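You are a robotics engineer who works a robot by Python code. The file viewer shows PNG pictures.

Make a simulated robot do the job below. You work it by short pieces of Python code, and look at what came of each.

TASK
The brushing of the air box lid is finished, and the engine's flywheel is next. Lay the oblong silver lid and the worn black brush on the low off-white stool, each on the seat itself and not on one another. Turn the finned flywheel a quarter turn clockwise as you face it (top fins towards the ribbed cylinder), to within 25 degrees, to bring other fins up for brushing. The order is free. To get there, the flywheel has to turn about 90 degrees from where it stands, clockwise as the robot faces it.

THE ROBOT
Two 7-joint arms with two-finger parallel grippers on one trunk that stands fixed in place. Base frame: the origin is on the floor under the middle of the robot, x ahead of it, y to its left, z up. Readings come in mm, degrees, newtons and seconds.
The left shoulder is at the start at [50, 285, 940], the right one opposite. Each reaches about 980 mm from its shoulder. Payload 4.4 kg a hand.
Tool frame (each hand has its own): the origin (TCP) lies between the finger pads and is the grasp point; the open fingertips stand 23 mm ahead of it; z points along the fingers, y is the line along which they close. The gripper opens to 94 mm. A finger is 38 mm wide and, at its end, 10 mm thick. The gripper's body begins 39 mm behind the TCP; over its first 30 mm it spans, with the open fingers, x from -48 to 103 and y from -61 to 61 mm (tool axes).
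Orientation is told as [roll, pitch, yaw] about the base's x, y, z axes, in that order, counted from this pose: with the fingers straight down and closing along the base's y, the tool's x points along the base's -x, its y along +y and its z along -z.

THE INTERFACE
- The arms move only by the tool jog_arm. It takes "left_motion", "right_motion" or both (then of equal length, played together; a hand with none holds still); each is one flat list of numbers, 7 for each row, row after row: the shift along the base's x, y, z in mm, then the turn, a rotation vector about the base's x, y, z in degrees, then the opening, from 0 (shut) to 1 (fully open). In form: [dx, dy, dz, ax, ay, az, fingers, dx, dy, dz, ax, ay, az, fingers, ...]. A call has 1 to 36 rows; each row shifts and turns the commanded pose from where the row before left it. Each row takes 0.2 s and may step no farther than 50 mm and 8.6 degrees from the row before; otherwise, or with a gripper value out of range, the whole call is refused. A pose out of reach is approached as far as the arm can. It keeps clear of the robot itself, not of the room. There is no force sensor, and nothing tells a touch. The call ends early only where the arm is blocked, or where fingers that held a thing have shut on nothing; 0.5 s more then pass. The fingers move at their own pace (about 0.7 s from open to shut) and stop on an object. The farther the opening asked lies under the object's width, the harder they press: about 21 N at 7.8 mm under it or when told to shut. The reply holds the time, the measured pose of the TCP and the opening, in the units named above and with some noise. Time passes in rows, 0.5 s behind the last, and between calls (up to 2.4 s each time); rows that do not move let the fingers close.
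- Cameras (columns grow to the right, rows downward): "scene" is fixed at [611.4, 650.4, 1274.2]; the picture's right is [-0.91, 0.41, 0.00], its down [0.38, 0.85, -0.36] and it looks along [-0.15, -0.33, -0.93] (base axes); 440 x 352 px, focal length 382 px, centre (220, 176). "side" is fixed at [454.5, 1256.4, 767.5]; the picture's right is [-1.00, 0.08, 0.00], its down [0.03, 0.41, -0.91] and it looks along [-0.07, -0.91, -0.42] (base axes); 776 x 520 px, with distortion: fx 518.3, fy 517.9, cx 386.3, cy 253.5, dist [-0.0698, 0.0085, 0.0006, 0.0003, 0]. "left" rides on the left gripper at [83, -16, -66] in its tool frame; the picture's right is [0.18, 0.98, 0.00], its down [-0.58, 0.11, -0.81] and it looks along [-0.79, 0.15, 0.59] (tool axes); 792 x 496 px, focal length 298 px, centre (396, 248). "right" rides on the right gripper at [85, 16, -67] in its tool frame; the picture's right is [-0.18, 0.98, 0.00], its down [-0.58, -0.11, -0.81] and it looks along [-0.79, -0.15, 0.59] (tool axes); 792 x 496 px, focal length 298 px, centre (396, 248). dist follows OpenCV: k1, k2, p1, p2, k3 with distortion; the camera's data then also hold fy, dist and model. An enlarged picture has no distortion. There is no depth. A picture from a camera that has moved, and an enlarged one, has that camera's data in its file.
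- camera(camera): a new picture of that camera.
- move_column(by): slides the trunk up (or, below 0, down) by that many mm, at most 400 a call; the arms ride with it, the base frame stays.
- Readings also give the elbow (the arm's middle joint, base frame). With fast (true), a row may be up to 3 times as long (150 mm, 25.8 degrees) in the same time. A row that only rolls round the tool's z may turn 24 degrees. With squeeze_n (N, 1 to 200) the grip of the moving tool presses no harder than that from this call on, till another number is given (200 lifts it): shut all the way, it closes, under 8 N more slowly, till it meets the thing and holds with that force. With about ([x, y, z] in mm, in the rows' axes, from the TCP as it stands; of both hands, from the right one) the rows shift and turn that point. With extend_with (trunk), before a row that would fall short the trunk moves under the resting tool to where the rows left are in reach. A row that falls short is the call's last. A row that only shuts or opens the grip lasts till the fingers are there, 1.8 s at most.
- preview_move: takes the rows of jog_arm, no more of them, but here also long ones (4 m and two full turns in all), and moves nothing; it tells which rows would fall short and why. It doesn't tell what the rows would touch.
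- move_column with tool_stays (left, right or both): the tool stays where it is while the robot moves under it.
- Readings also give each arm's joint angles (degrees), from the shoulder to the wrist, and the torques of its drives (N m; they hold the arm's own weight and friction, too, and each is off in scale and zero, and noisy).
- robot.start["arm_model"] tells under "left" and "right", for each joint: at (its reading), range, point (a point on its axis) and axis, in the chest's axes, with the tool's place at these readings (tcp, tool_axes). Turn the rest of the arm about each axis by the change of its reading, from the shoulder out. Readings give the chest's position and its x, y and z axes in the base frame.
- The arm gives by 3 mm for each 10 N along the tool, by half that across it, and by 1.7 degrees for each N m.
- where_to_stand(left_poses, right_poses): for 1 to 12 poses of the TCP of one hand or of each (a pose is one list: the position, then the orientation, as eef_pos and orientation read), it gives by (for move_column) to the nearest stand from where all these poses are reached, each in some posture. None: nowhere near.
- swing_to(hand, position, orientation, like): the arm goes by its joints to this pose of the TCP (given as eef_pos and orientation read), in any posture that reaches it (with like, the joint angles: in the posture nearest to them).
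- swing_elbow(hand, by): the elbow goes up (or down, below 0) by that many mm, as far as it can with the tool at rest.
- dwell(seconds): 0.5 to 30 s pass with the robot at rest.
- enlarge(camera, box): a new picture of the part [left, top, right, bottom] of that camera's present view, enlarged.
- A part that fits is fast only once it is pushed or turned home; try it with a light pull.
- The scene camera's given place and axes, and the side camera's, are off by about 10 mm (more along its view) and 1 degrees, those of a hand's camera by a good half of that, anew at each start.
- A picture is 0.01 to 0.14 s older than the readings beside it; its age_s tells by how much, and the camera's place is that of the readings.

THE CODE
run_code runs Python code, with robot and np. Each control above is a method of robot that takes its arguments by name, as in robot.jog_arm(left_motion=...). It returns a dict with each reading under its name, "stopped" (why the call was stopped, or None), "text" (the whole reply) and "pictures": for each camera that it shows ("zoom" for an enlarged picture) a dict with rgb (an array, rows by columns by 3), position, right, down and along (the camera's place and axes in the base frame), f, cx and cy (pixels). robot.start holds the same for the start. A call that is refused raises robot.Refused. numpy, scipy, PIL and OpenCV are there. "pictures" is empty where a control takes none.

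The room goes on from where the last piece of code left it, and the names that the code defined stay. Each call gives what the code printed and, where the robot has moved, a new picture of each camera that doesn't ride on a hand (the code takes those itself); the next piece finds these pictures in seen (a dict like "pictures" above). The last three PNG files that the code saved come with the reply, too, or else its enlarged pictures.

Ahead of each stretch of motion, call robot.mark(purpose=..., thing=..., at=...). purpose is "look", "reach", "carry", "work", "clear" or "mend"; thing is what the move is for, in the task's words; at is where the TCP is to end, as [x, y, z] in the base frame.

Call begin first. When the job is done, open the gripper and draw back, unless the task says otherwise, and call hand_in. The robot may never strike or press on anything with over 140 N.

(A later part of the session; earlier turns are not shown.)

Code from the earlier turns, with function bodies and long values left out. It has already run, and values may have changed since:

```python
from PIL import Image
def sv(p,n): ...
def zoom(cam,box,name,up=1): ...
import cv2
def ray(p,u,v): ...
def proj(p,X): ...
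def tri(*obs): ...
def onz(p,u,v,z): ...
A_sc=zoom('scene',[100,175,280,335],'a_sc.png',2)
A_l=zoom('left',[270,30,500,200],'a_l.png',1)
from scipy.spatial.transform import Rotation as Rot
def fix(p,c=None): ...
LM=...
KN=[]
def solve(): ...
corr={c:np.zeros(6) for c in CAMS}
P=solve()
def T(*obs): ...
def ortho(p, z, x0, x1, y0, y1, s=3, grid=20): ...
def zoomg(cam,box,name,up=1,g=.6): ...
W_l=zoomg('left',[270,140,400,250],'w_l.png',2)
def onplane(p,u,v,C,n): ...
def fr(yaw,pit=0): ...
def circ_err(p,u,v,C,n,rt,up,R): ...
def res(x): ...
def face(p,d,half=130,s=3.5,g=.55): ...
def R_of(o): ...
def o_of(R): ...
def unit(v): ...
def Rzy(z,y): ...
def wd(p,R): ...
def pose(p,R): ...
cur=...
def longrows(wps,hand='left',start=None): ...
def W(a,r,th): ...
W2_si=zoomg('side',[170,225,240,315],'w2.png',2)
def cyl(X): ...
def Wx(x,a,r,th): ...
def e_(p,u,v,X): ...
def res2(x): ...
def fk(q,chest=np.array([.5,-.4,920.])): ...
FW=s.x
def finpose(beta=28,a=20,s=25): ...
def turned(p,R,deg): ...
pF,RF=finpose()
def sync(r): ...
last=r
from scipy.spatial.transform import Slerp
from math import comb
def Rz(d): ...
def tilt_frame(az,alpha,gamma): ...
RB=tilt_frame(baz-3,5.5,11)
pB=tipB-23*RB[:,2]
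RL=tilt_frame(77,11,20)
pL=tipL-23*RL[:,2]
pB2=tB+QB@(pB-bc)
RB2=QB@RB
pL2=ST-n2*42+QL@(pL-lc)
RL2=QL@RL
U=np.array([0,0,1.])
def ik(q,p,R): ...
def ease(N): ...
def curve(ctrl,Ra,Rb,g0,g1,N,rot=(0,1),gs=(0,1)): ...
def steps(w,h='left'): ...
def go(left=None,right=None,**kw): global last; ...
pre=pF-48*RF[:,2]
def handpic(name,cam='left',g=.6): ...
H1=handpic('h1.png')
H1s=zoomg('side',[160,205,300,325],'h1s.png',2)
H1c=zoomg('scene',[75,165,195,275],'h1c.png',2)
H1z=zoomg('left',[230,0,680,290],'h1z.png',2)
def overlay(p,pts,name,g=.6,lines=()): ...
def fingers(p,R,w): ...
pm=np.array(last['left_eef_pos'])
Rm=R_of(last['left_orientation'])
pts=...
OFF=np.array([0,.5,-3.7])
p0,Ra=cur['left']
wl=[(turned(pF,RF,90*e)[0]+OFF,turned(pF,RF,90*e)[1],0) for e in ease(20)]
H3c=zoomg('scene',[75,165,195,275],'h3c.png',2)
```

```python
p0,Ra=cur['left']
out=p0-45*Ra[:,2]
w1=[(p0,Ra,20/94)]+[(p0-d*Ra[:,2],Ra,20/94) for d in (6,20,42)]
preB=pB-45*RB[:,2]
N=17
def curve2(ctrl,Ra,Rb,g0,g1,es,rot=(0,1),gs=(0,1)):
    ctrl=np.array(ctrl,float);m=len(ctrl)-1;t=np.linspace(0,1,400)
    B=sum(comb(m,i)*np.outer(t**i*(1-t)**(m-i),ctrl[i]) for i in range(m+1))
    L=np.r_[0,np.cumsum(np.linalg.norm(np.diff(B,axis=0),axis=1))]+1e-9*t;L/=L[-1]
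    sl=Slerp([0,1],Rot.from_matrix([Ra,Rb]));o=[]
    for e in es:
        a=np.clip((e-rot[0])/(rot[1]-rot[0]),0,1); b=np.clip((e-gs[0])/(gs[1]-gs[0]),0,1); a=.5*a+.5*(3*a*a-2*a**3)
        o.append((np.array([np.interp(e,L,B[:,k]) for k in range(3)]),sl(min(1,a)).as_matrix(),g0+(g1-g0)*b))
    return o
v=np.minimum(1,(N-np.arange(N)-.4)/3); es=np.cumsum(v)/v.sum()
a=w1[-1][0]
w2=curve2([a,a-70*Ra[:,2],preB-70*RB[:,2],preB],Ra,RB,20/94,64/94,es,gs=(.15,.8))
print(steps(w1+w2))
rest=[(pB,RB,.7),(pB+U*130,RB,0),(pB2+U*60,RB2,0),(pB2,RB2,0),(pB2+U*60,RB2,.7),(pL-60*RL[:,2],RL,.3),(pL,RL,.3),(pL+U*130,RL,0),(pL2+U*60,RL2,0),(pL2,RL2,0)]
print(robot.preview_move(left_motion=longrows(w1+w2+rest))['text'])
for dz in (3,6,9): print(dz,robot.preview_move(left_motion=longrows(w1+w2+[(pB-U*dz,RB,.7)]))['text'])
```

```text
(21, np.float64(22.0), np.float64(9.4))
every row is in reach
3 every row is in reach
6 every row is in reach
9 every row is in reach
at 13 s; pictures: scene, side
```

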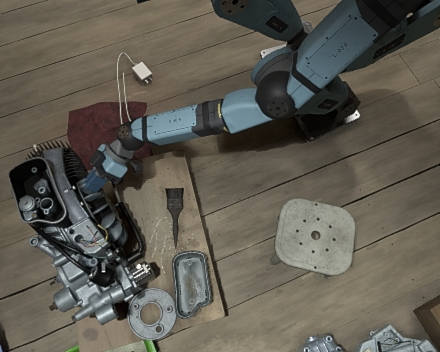

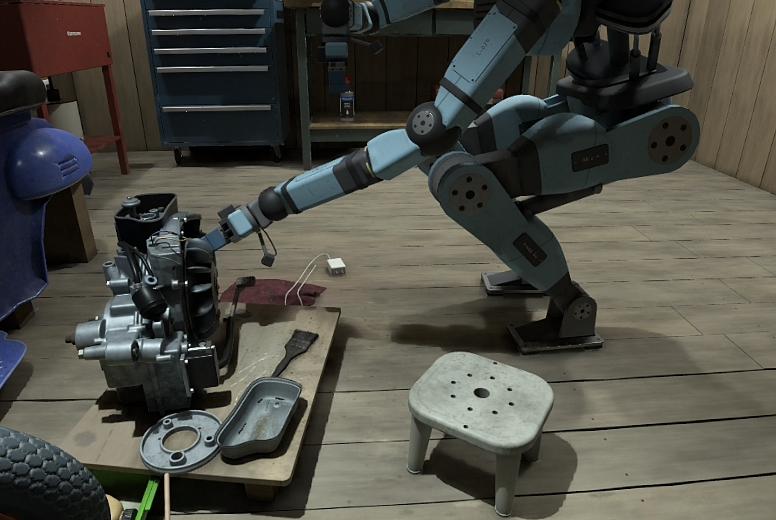

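```python
p0,Ra=cur['left']
w1=[(p0,Ra,20/94)]+[(p0-d*Ra[:,2],Ra,20/94) for d in (7,22,40,52)]
robot.mark(purpose='clear',thing='finned flywheel',at=[float(v) for v in w1[-1][0]])
r=go(w1)
if r and not r['stopped']:
    a=cur['left'][0]
    w2=curve([a,a-60*Ra[:,2],preB-70*RB[:,2],preB],Ra,RB,20/94,64/94,17,gs=(.15,.8)); print(steps(w2))
    robot.mark(purpose='reach',thing='worn black brush',at=[float(v) for v in pB])
    r=go(w2)
    H4=handpic('h4.png')
    H4s=zoomg('side',[240,280,360,380],'h4s.png',2)
    H4c=zoomg('scene',[75,145,215,275],'h4c.png',2)
```

```text
left cmd [714.6 187.5 342.2] err [-0.3 -0.6  1.2] [-0.3 -0.1 -0. ] w 20.2
stopped None q [26.2, 5.8, -41.3, 54.2, -49.2, -48.2, 64.0] tq [22.29, -1.71, 2.19, 9.39, -0.79, -0.07, 0.02] elbow [248.6, 315.9, 552.4] chest [0.5, 0.5, 921.6]
(17, np.float64(18.8), np.float64(8.3))
left cmd [571.1 267.1 165.9] err [ 0.1 -1.3  1.2] [-0.2 -0.   0. ] w 64.1
stopped None q [37.1, 18.3, -82.5, 44.1, 40.9, -46.6, -66.0] tq [21.31, 3.09, 4.02, 3.48, -0.26, -0.01, -0.06] elbow [297.3, 397.2, 599.3] chest [-0.8, 1.5, 920.5]
h4s.png {'f': 5317.8, 'cx': 1669.3, 'cy': -271.7} (1038, 1552, 3)
h4c.png {'f': 2069.6, 'cx': 846.7, 'cy': 168.3} (704, 880, 3)
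at 18 s; pictures: scene, side, h4.png, h4s.png, h4c.png
```

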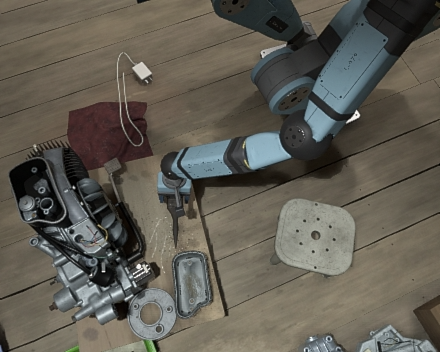

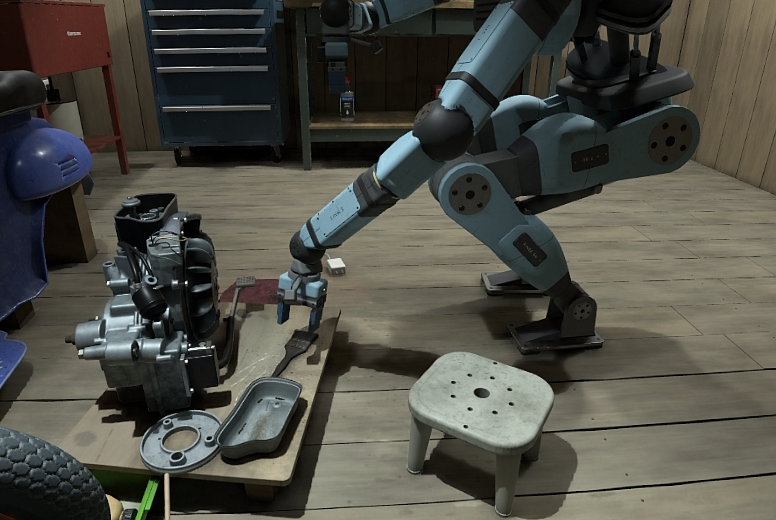

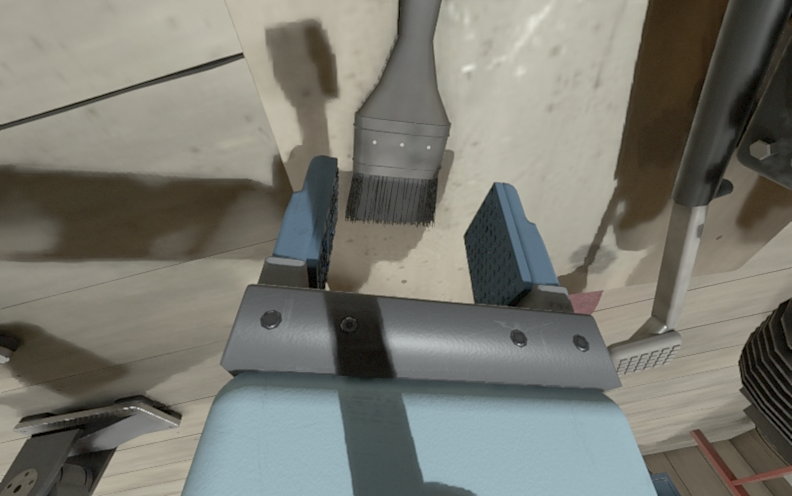

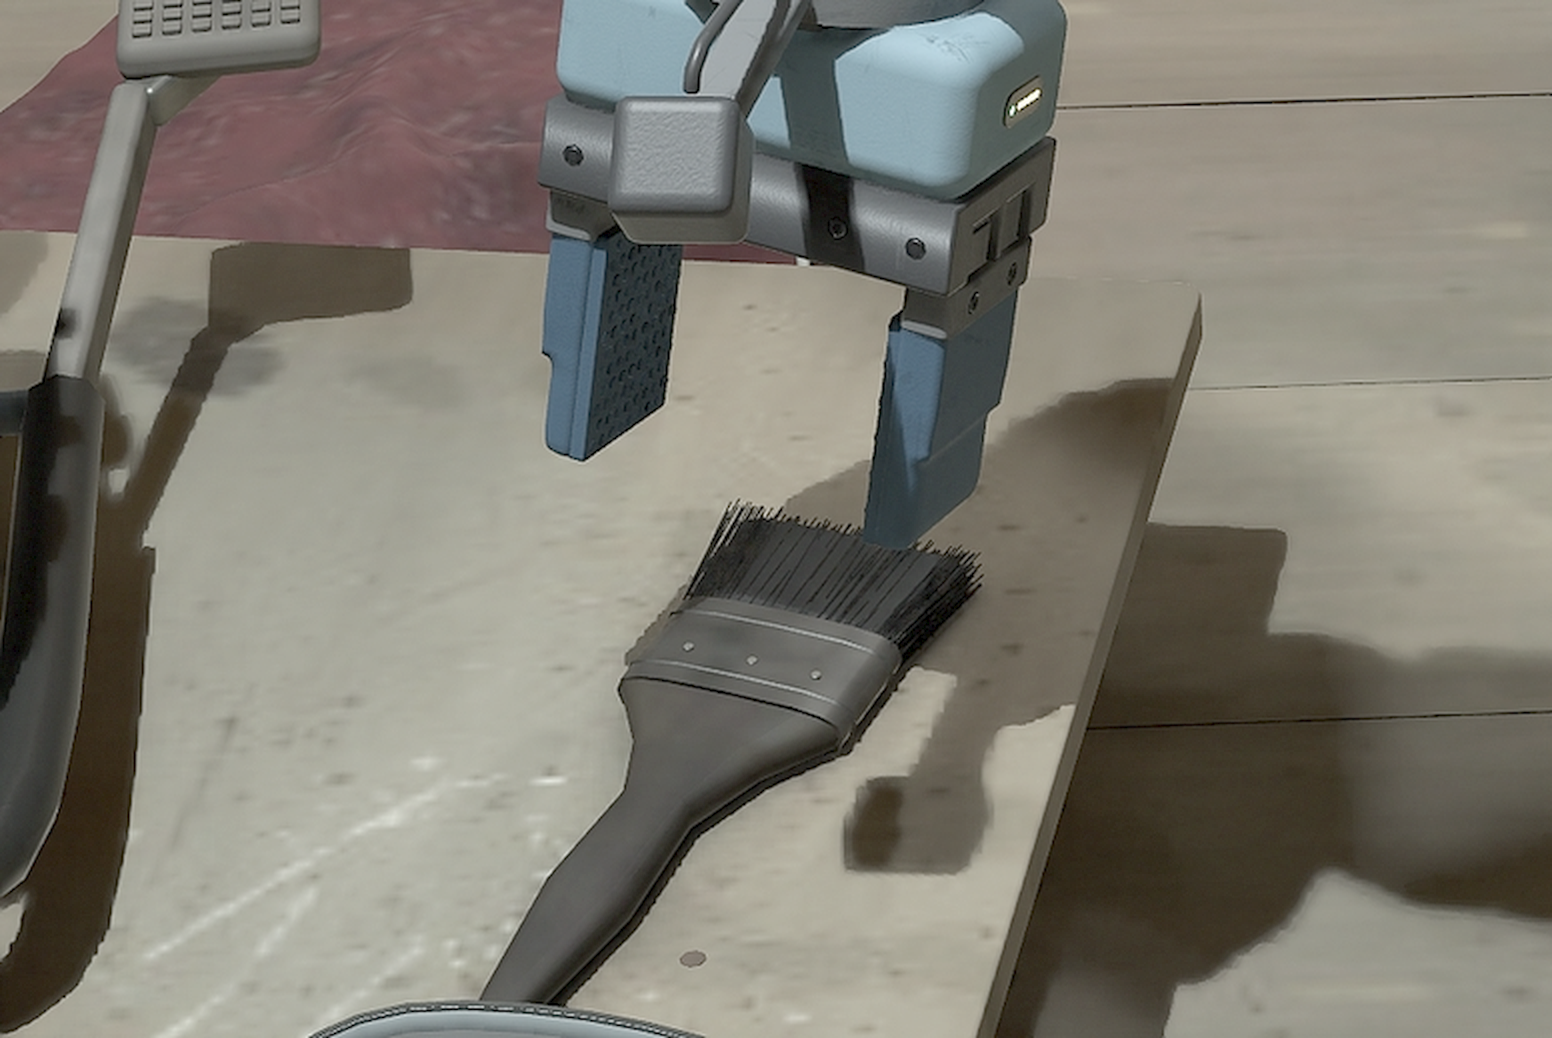

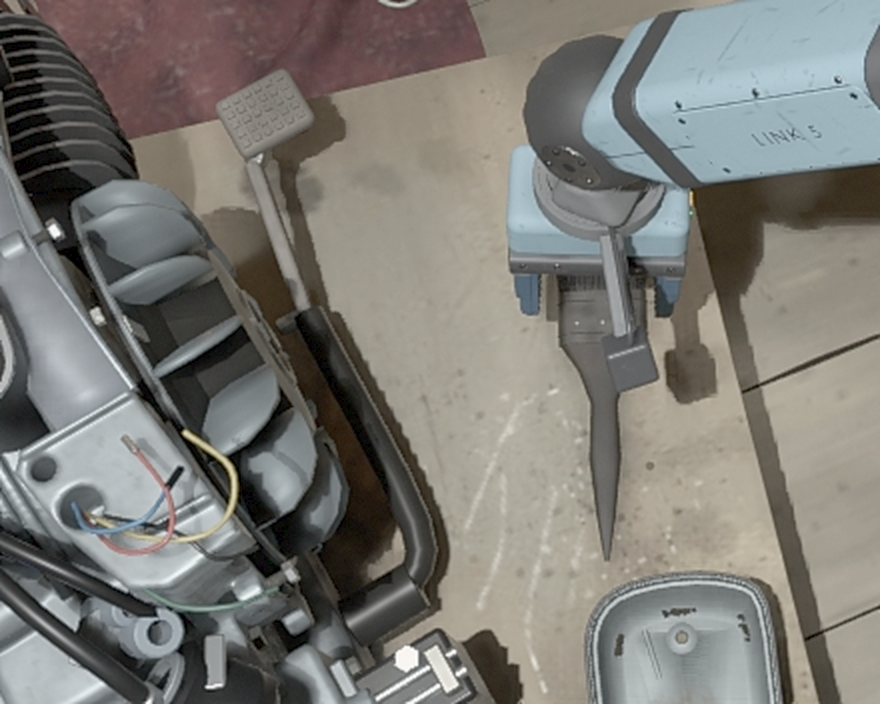

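```python
H4z=zoomg('left',[290,90,540,250],'h4z.png',2)
pm4=(np.array(last['left_eef_pos'])+cur['left'][0]+[.4,-.9,1.3])/2;Rm4=R_of(last['left_orientation'])
overlay(H4z,[P['rivet']],'h4z.png',lines=fingers(pm4,Rm4,64.1));overlay(H4s,[P['rivet'],P['nail2']],'h4s.png',lines=fingers(pm4,Rm4,64.1));overlay(H4c,[P['rivet']],'h4c.png',lines=fingers(pm4,Rm4,64.1))
```

```text
h4z.png {'f': 1845.0, 'cx': 674.7, 'cy': 980.1} (992, 1584, 3)
at 18 s; pictures: h4z.png, h4s.png, h4c.png
```

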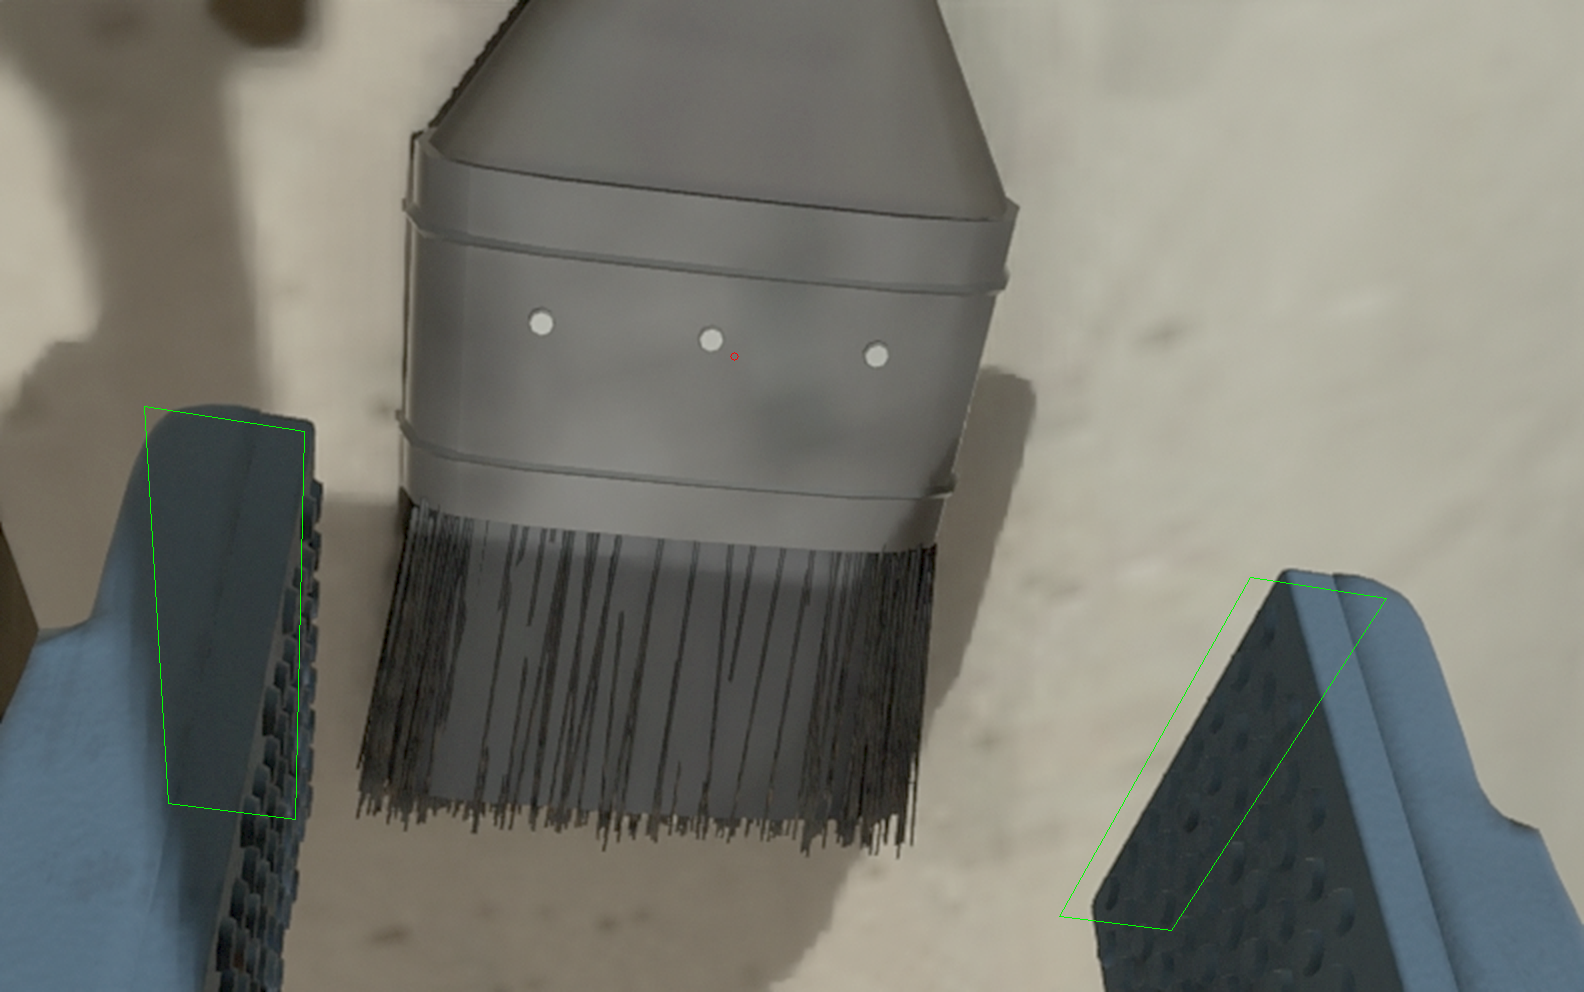

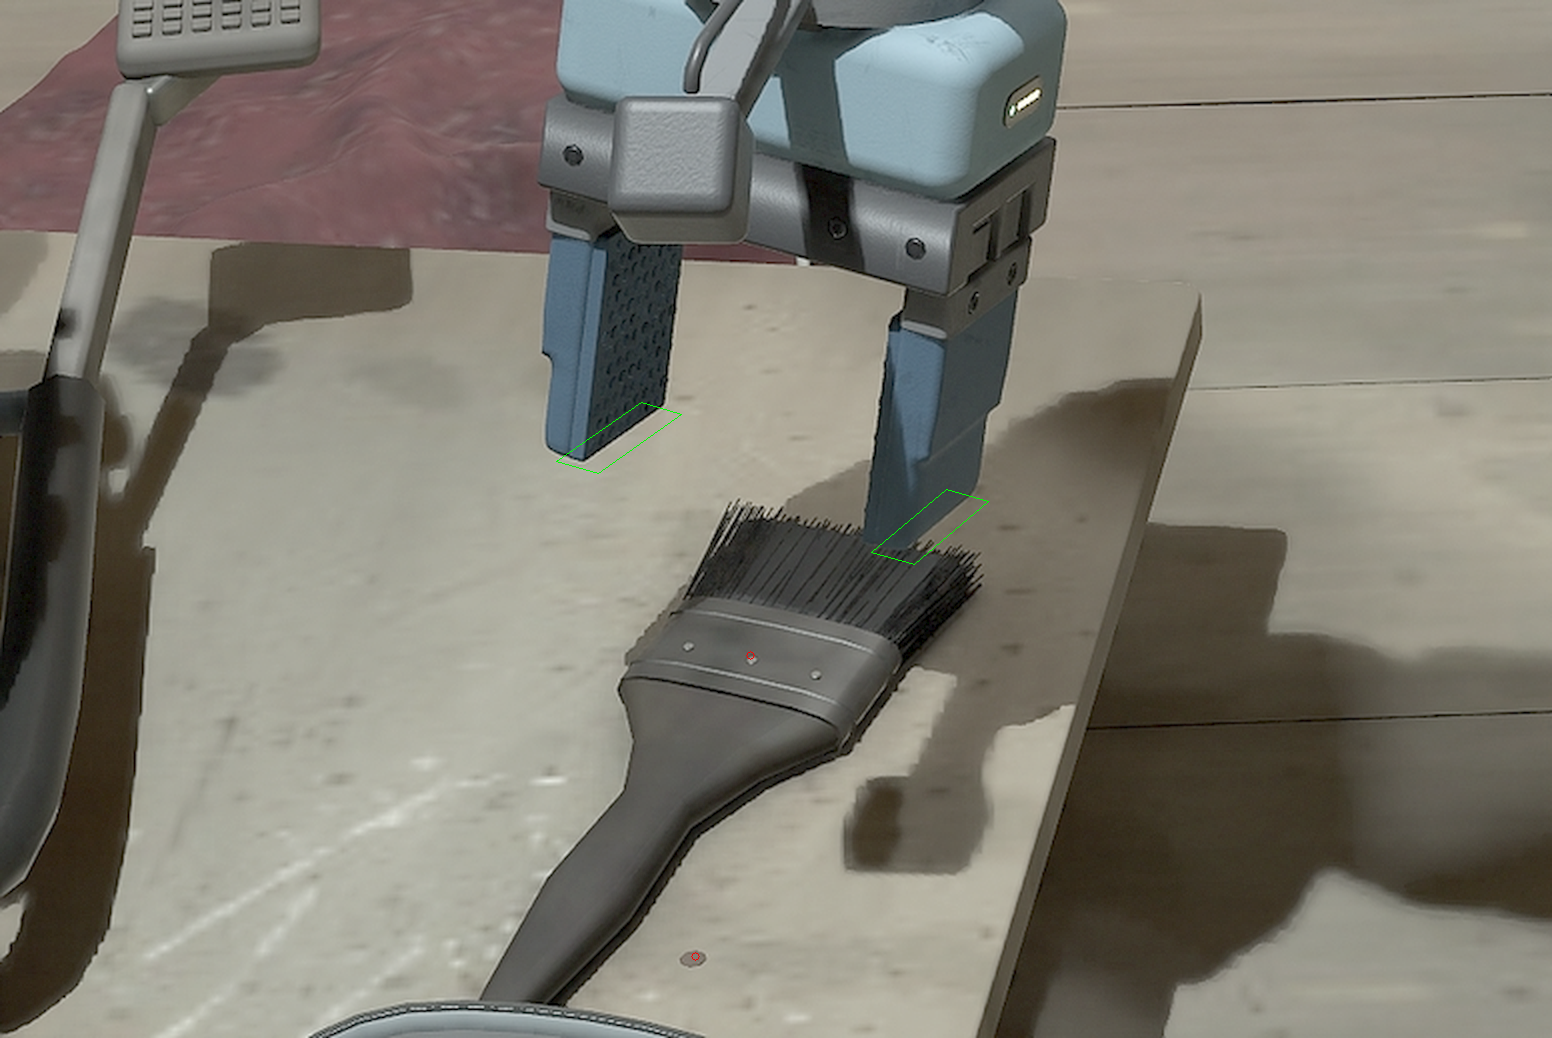

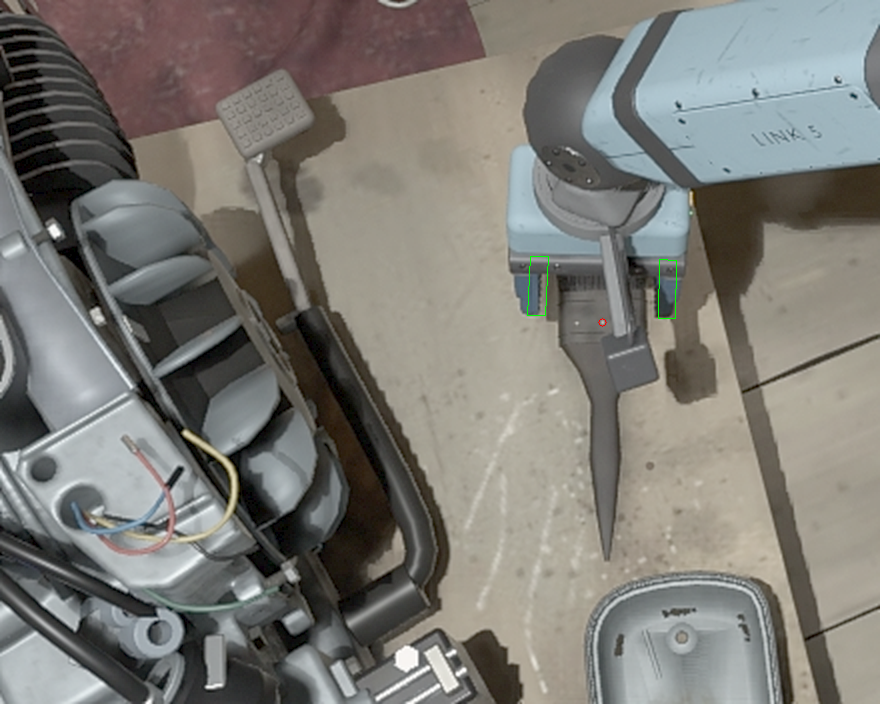

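```python
def addk(p,pm,Rm,w,items,s=.8):
    if p['cam']=='left': pm=np.array(p['position'])-Rm@[83,-16,-66]
    for u,v,x,sg in items: KN.append((p,u,v,pm+Rm@[x,sg*(w/2+.7),22.8],s))
addk(H4s,pm4,Rm4,64.1,[(583,461,19,1),(665,404,-19,1),(864,538,19,-1)])
addk(H4z,pm4,Rm4,64.1,[(314,422,19,-1),(1284,570,19,1),(1092,905,-19,1)],.5)
addk(H4c,pm4,Rm4,64.1,[(538,314,19,1),(655,317,19,-1)])
pm1=pre+[.9,-.9,1.8]
addk(H1s,pm1,RF,21.4,[(630,556,-19,-1),(640,655,-19,1)])
addk(H1z,pm1,RF,21.4,[(577,567,19,-1),(760,597,19,1)],.5)
LM['rivet']=[(A_sc,374,130),(A_l,199,144),(H4s,752,660),(H4z,711,340)]
LM['rivet_far']=[(H3c,666,254),(A_l,192,163),(H4s,688,647),(H4z,876,356)]
LM['rivet_near']=[(H3c,726,252),(A_l,207,124),(H4s,816,675),(H4z,541,323)]
LM['hex'].append((H1z,1199,901))
LM['Ftip']=[(W_l,650,538),(W2_si,855,599),(H1z,717,281)]
LM['bolt']=[(W_l,1042,750),(W2_si,578,676),(H1z,615,848)]
P_old=P; corr_old={k:v.copy() for k,v in corr.items()}
P=solve()
```

```text
pedal scene [-0.2 -1.4]
pedal right [1.  1.8]
scene [  3.33 -11.35  -9.25  -0.21   0.78  -0.97]
side [-6.28  3.85 -5.12  0.24  0.17 -0.5 ]
left [ -3.95   0.35 -16.03   0.47  -0.72  -0.04]
right [ 0.3   0.24  3.77  0.23 -0.45  0.35]
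[10.1 61.3 33.3] cost 34.553929224021346
lidh1 [604.8 464.1  90.9] [0.6 0.8 1.1]
lidh2 [640.  571.6  92.1] [0.9 0.7 2.3]
btip [627.8 408.   94.9] [0.7 0.7 1.7]
rivet [580.  276.4 101.2] [0.5 0.8 1.1]
pa [795.8 520.6 106.7] [0.8 0.8 1.2]
pb [709.8 566.  105.4] [0.7 0.7 1.1]
pc [754.8 605.1 105.4] [0.8 0.7 1.1]
ph [738.5 525.7  92.9] [0.7 0.7 1. ]
hex [737.  438.4 215.8] [0.7 0.7 1. ]
nail1 [556.5 146.7  88.8] [0.6 1.  1.2]
nail2 [584.9 364.8  89.5] [0.7 0.8 1.1]
cable [ 571.1 -344.1    1.2] [1.2 2.8 2.5]
pedal [713.9 106.5 179. ] [0.7 1.  1.3]
cloth1 [ 816.5 -258.     0.1] [1.5 2.2 2.8]
cloth2 [ 529.4 -178.7    1. ] [1.  2.2 2.2]
prong1 [ 496.6 -256.6    9.2] [1.1 2.5 2.3]
prong2 [ 478.1 -260.4    9.8] [1.1 2.6 2.3]
st_c [231.3 549.3 168.2] [0.9 1.1 1.3]
st_1 [184.8 466.8 169.4] [0.9 1.1 1.3]
st_2 [277.9 632.1 169.8] [0.9 1.  1.3]
st_3 [201.4 508.8 167.4] [0.9 1.1 1.3]
st_4 [187.5 582.5 168.7] [0.9 1.1 1.3]
st_5 [275.4 516.6 168. ] [0.8 1.  1.3]
st_6 [261.5 589.6 168. ] [0.9 1.  1.3]
fn1 [-50.8 453.    0. ] [1.2 1.4 0.9]
fn2 [-50.7 513.1  -0.2] [1.2 1.4 0.9]
rivet_far [594.1 271.2 101.7] [0.5 0.8 1.1]
rivet_near [565.9 281.8 100.4] [0.5 0.8 1.1]
Ftip [739.7 304.6 288.6] [0.7 0.7 0.7]
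bolt [757.  400.7 324.1] [0.7 0.9 0.7]
at 18 s; pictures: none, as the robot has not moved
```

```python
bu=unit((P['btip']-P['rivet'])*[1,1,0]); baz=np.degrees(np.arctan2(bu[1],bu[0]))
BIAS=np.array([.5,-1.1,1.3])
def bgrasp(dy,al,ga,u=4,zl=89.7):
    R=tilt_frame(baz-dy,al,ga); tip=P['rivet']+bu*u; p=tip-23*R[:,2]
    low=(p+R@[-19,-37,23])[2]; p[2]+=zl-low
    return p,R
for dy,al,ga in [(3,5.5,11),(5,4,11),(6,3.5,12),(6,3,12),(8,3,12),(8,2.5,13),(10,2,14),(5,3,14)]:
    p,R=bgrasp(dy,al,ga); print(dy,al,ga,p.round(1),round(wd(p,R),1),'far low',(p+R@[-19,25,23])[2].round(1),'near low',(p+R@[-19,-25,23])[2].round(1))
p,R=bgrasp(6,3.5,12)
for dz in (0,4,8,12): print(dz,robot.preview_move(left_motion=longrows([(p-BIAS-U*dz,R,.66)]))['text'])
```

```text
3 5.5 11 [577.7 277.  119.3] 816.1 far low 95.6 near low 90.9
5 4 11 [578.1 276.8 118.4] 818.6 far low 94.0 near low 90.5
6 3.5 12 [578.1 276.5 118.4] 818.9 far low 93.5 near low 90.4
6 3 12 [578.2 276.4 118. ] 820.0 far low 92.9 near low 90.3
8 3 12 [578.1 276.5 118. ] 819.3 far low 92.9 near low 90.3
8 2.5 13 [578.1 276.  118. ] 819.9 far low 92.4 near low 90.2
10 2 14 [577.9 275.7 117.9] 819.8 far low 91.9 near low 90.1
5 3 14 [578.  275.6 118.5] 819.7 far low 92.9 near low 90.3
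0 every row is in reach
4 every row is in reach
8 left hand would fall short: row 1 (row 1: the arm is stretched; short by 6.0 mm and 0.0 degrees; no clear posture reaches the last pose from here; with extend_with the robot looks for a place from which the rows are in reach)
12 left hand would fall short: row 1 (row 1: the arm is stretched; short by 9.0 mm and 1.0 degrees; no clear posture reaches the last pose from here; with extend_with the robot looks for a place from which the rows are in reach)
at 18 s; pictures: scene, side
```

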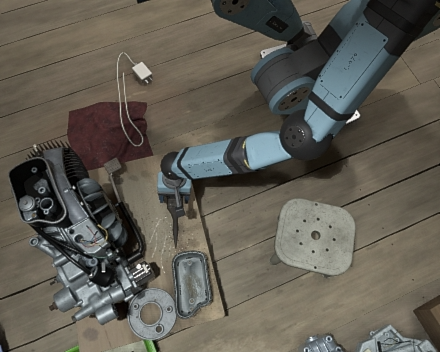

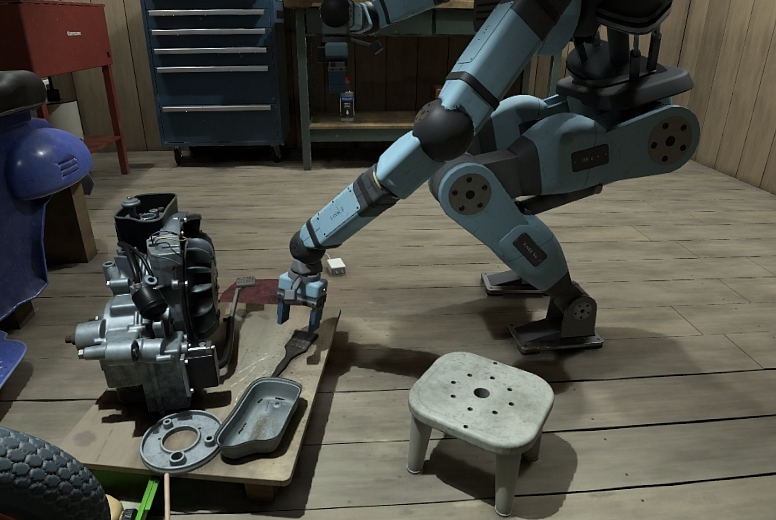

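```python
pB,RB=bgrasp(7,4,12,u=4,zl=89.5); print(wd(pB,RB))
p0,Ra=cur['left']; tgt=pB-BIAS
robot.mark(purpose='reach',thing='worn black brush',at=[float(v) for v in pB])
r=go(curve([p0,tgt+U*22,tgt],Ra,RB,64/94,64/94,7,rot=(0,.7)))
H5=zoomg('left',[250,60,590,300],'h5.png',2)
H5s=zoomg('side',[250,295,350,375],'h5s.png',2)
```

```text
817.6951209745642
left cmd [577.3 277.7 117.2] err [1.7 0.9 2.2] [-0.3  0.2  0.3] w 64.2
stopped None q [36.7, 5.2, -79.6, 15.5, 49.2, -35.7, -86.4] tq [21.5, 0.34, 1.37, 1.96, -0.01, 0.16, -0.02] elbow [302.3, 304.6, 585.6] chest [-1.0, 1.3, 920.6]
h5.png {'f': 1230.0, 'cx': 693.3, 'cy': 777.5} (992, 1584, 3)
h5s.png {'f': 6643.0, 'cx': 1890.5, 'cy': -532.1} (1038, 1552, 3)
at 20 s; pictures: scene, side, h5.png, h5s.png
```

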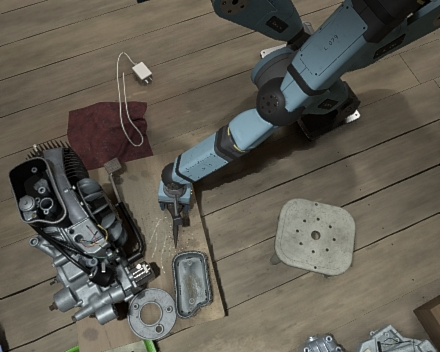

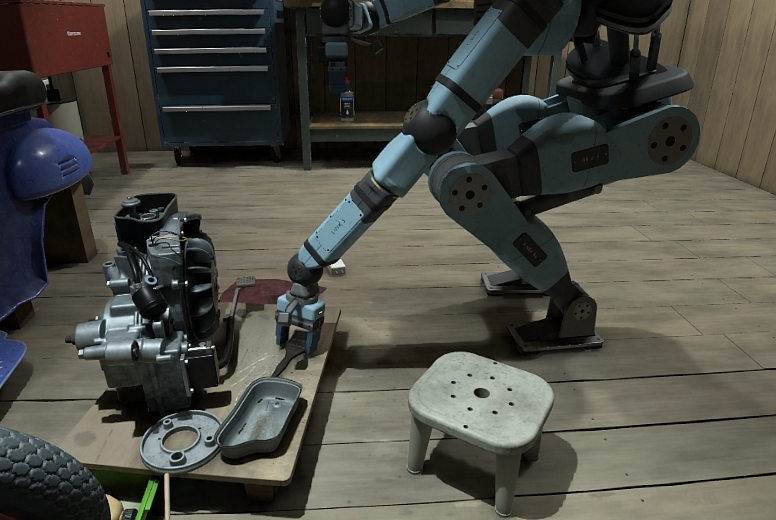

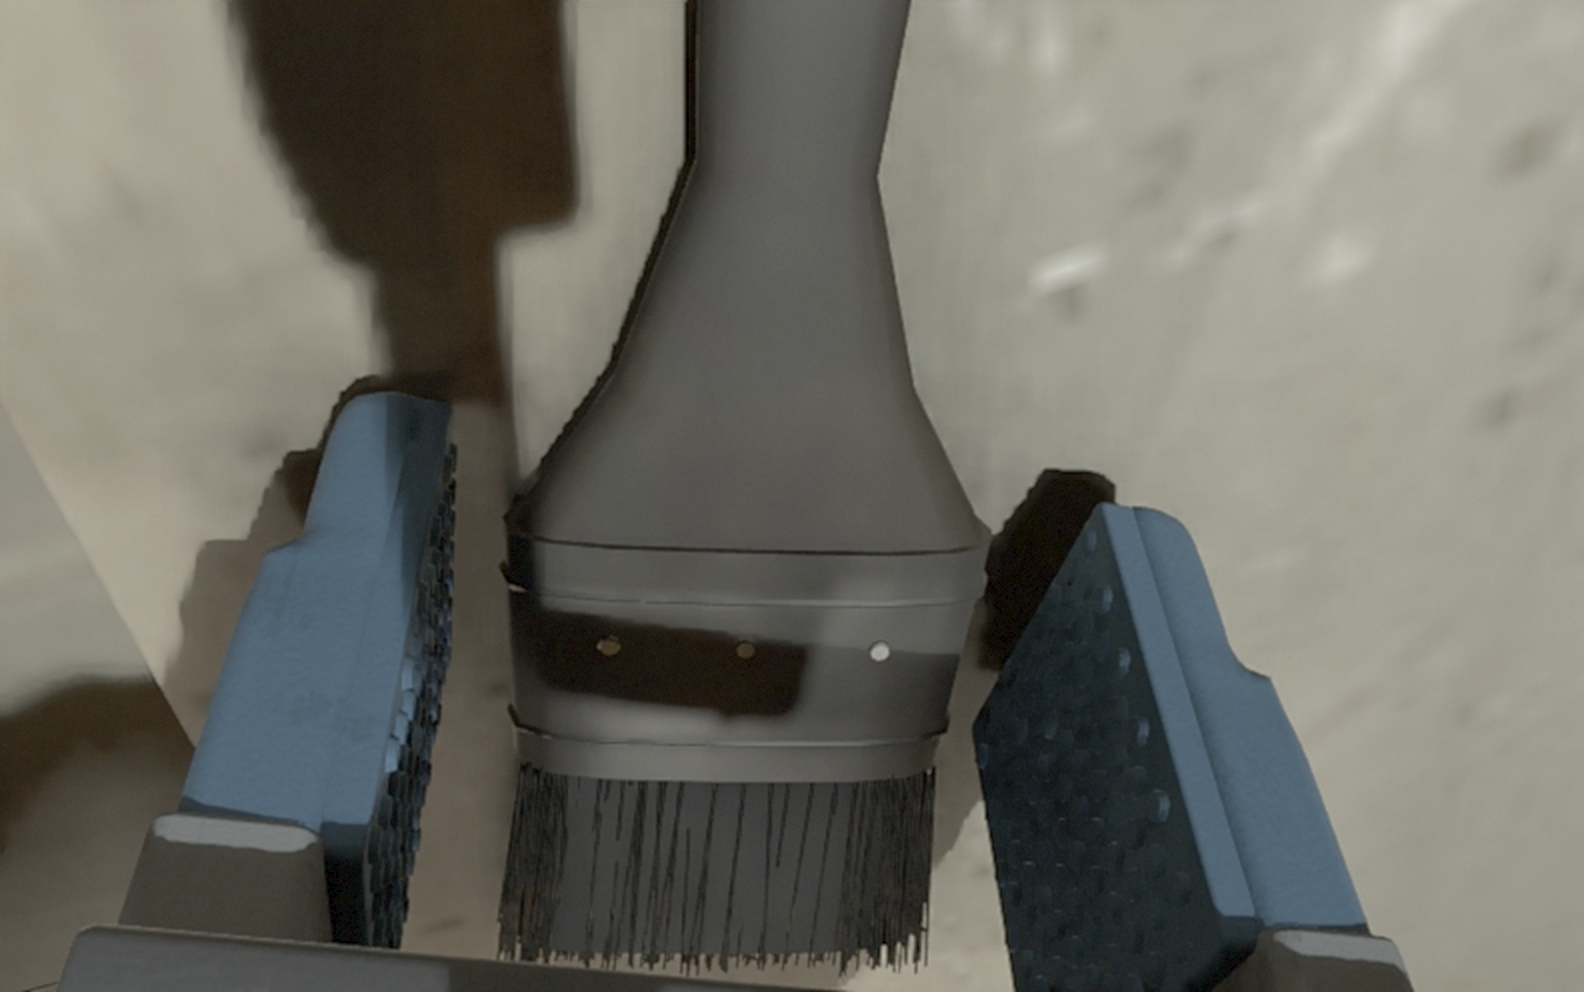

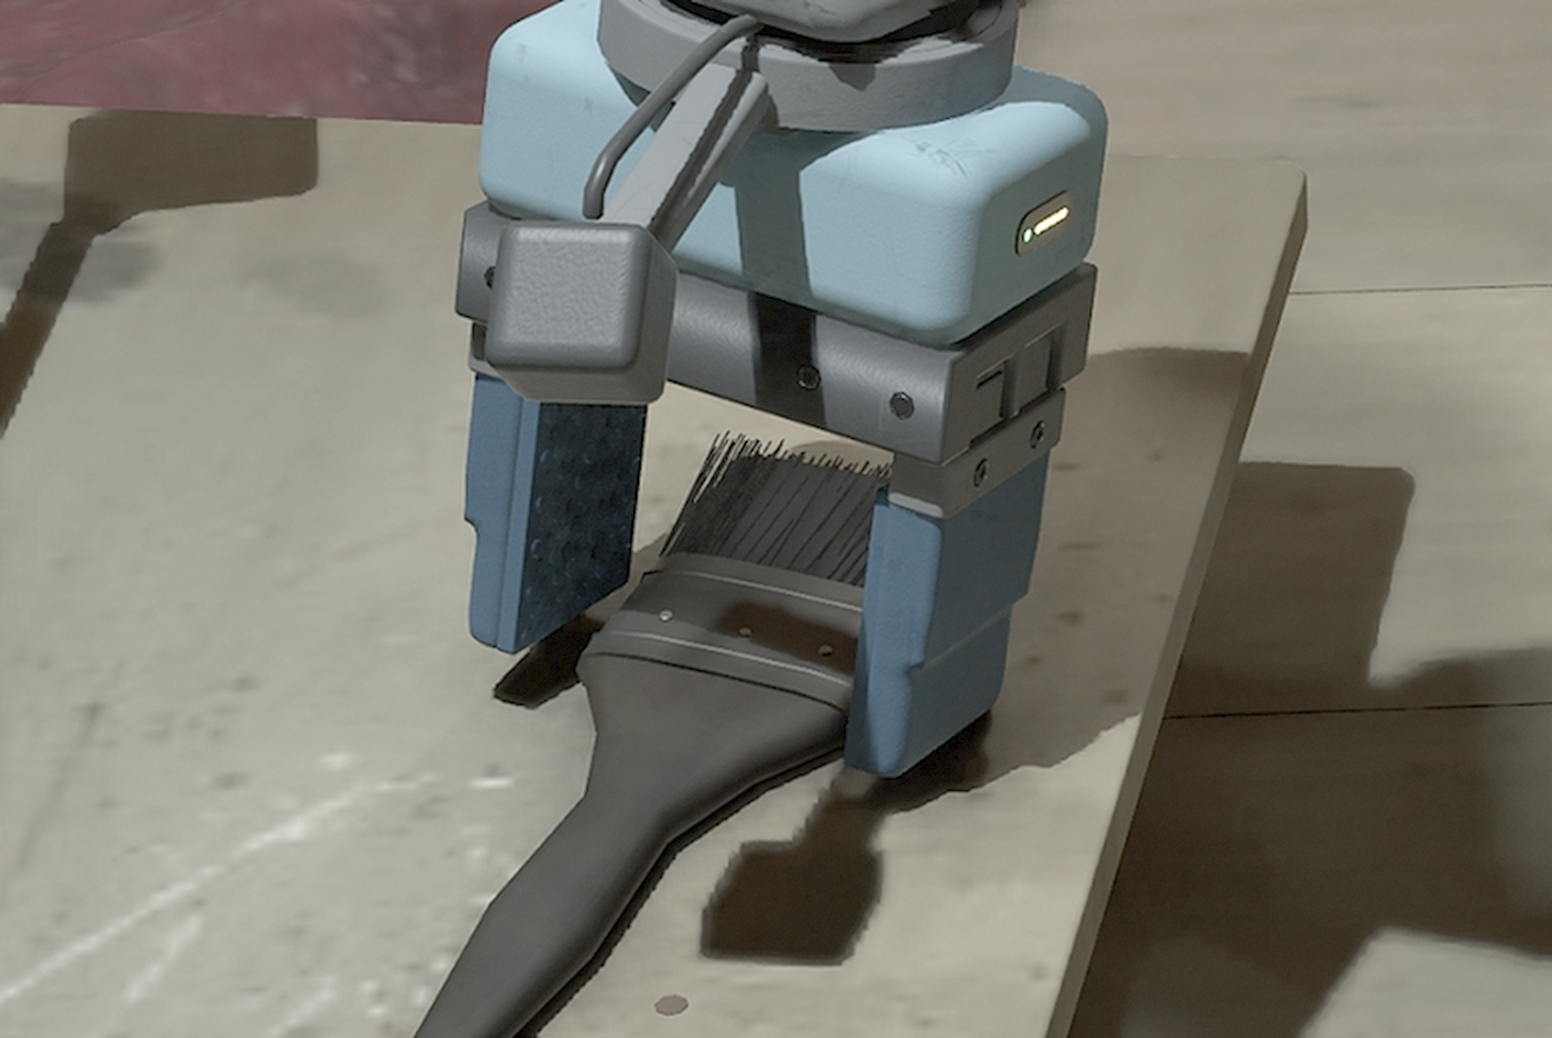

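```python
Rm=R_of(last['left_orientation']); pm=np.array(H5['position'])-Rm@[83,-16,-66]; print(pm,last['left_eef_pos'])
for a,b in [((609,647),(826,650)),((745,650),(745,632)),((879,651),(665,615))]:
    X,e=T((H5,*a),(H5s,*b)); print(X,e,(Rm.T@(X-pm)).round(1))
for a,b in [((1102,503),(513,653)),((973,724),(628,581)),((451,403),(845,764))]:
    X,e=T((H5,*a),(H5s,*b)); print('finger',X,e,(Rm.T@(X-pm)).round(1))
for a,b in [((990,537),(581,660))]:
    X,e=T((H5,*a),(H5s,*b)); print('edge',X,e,(Rm.T@(X-pm)).round(1))
X,e=T((H5,1044,471),(H5s,531,707)); print('shadow',X,e)
```

```text
[580.29145112 277.91073814 118.74461852] [579.0, 278.6, 119.4]
[566.3 280.8  99.3] [0.9, 0.9] [ -7.3 -15.1  17.3]
[580.6 276.  100.6] [0.8, 0.8] [-5.2 -0.1 17.5]
[594.8 271.8 102. ] [0.8, 0.8] [-2.6 14.5 17.6]
finger [619.6 284.3 104.3] [1.0, 1.0] [19.5 31.2 21. ]
finger [603.9 251.   95.7] [1.1, 1.1] [-18.3  31.5  22.1]
finger [561.2 312.2  97.3] [1.0, 1.0] [ 17.8 -33.9  23.2]
edge [608.8 280.9  99.8] [1.1, 1.1] [11.  22.8 23.3]
shadow [617.8 280.6  90.3] [0.8, 0.8]
at 20 s; pictures: none, as the robot has not moved
```

```python
p0,Ra=cur['left']
r=go([(p0,Ra,0)])
H6=zoomg('left',[250,0,590,300],'h6.png',2)
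H6s=zoomg('side',[250,295,350,385],'h6s.png',2)
```

```text
left cmd [577.3 277.7 117.2] err [1.6 0.7 2.1] [ 0.   0.2 -0. ] w 51.9
stopped None q [36.7, 4.9, -79.8, 15.1, 48.7, -36.0, -86.0] tq [21.45, 0.49, 0.66, 2.23, -0.1, 0.29, 0.02] elbow [304.3, 304.5, 586.3] chest [-1.0, 1.4, 920.5]
h6.png {'f': 984.0, 'cx': 713.1, 'cy': 820.5} (992, 1584, 3)
h6s.png {'f': 5901.2, 'cx': 1766.9, 'cy': -472.7} (1038, 1552, 3)
at 21 s; pictures: scene, side, h6.png, h6s.png
```

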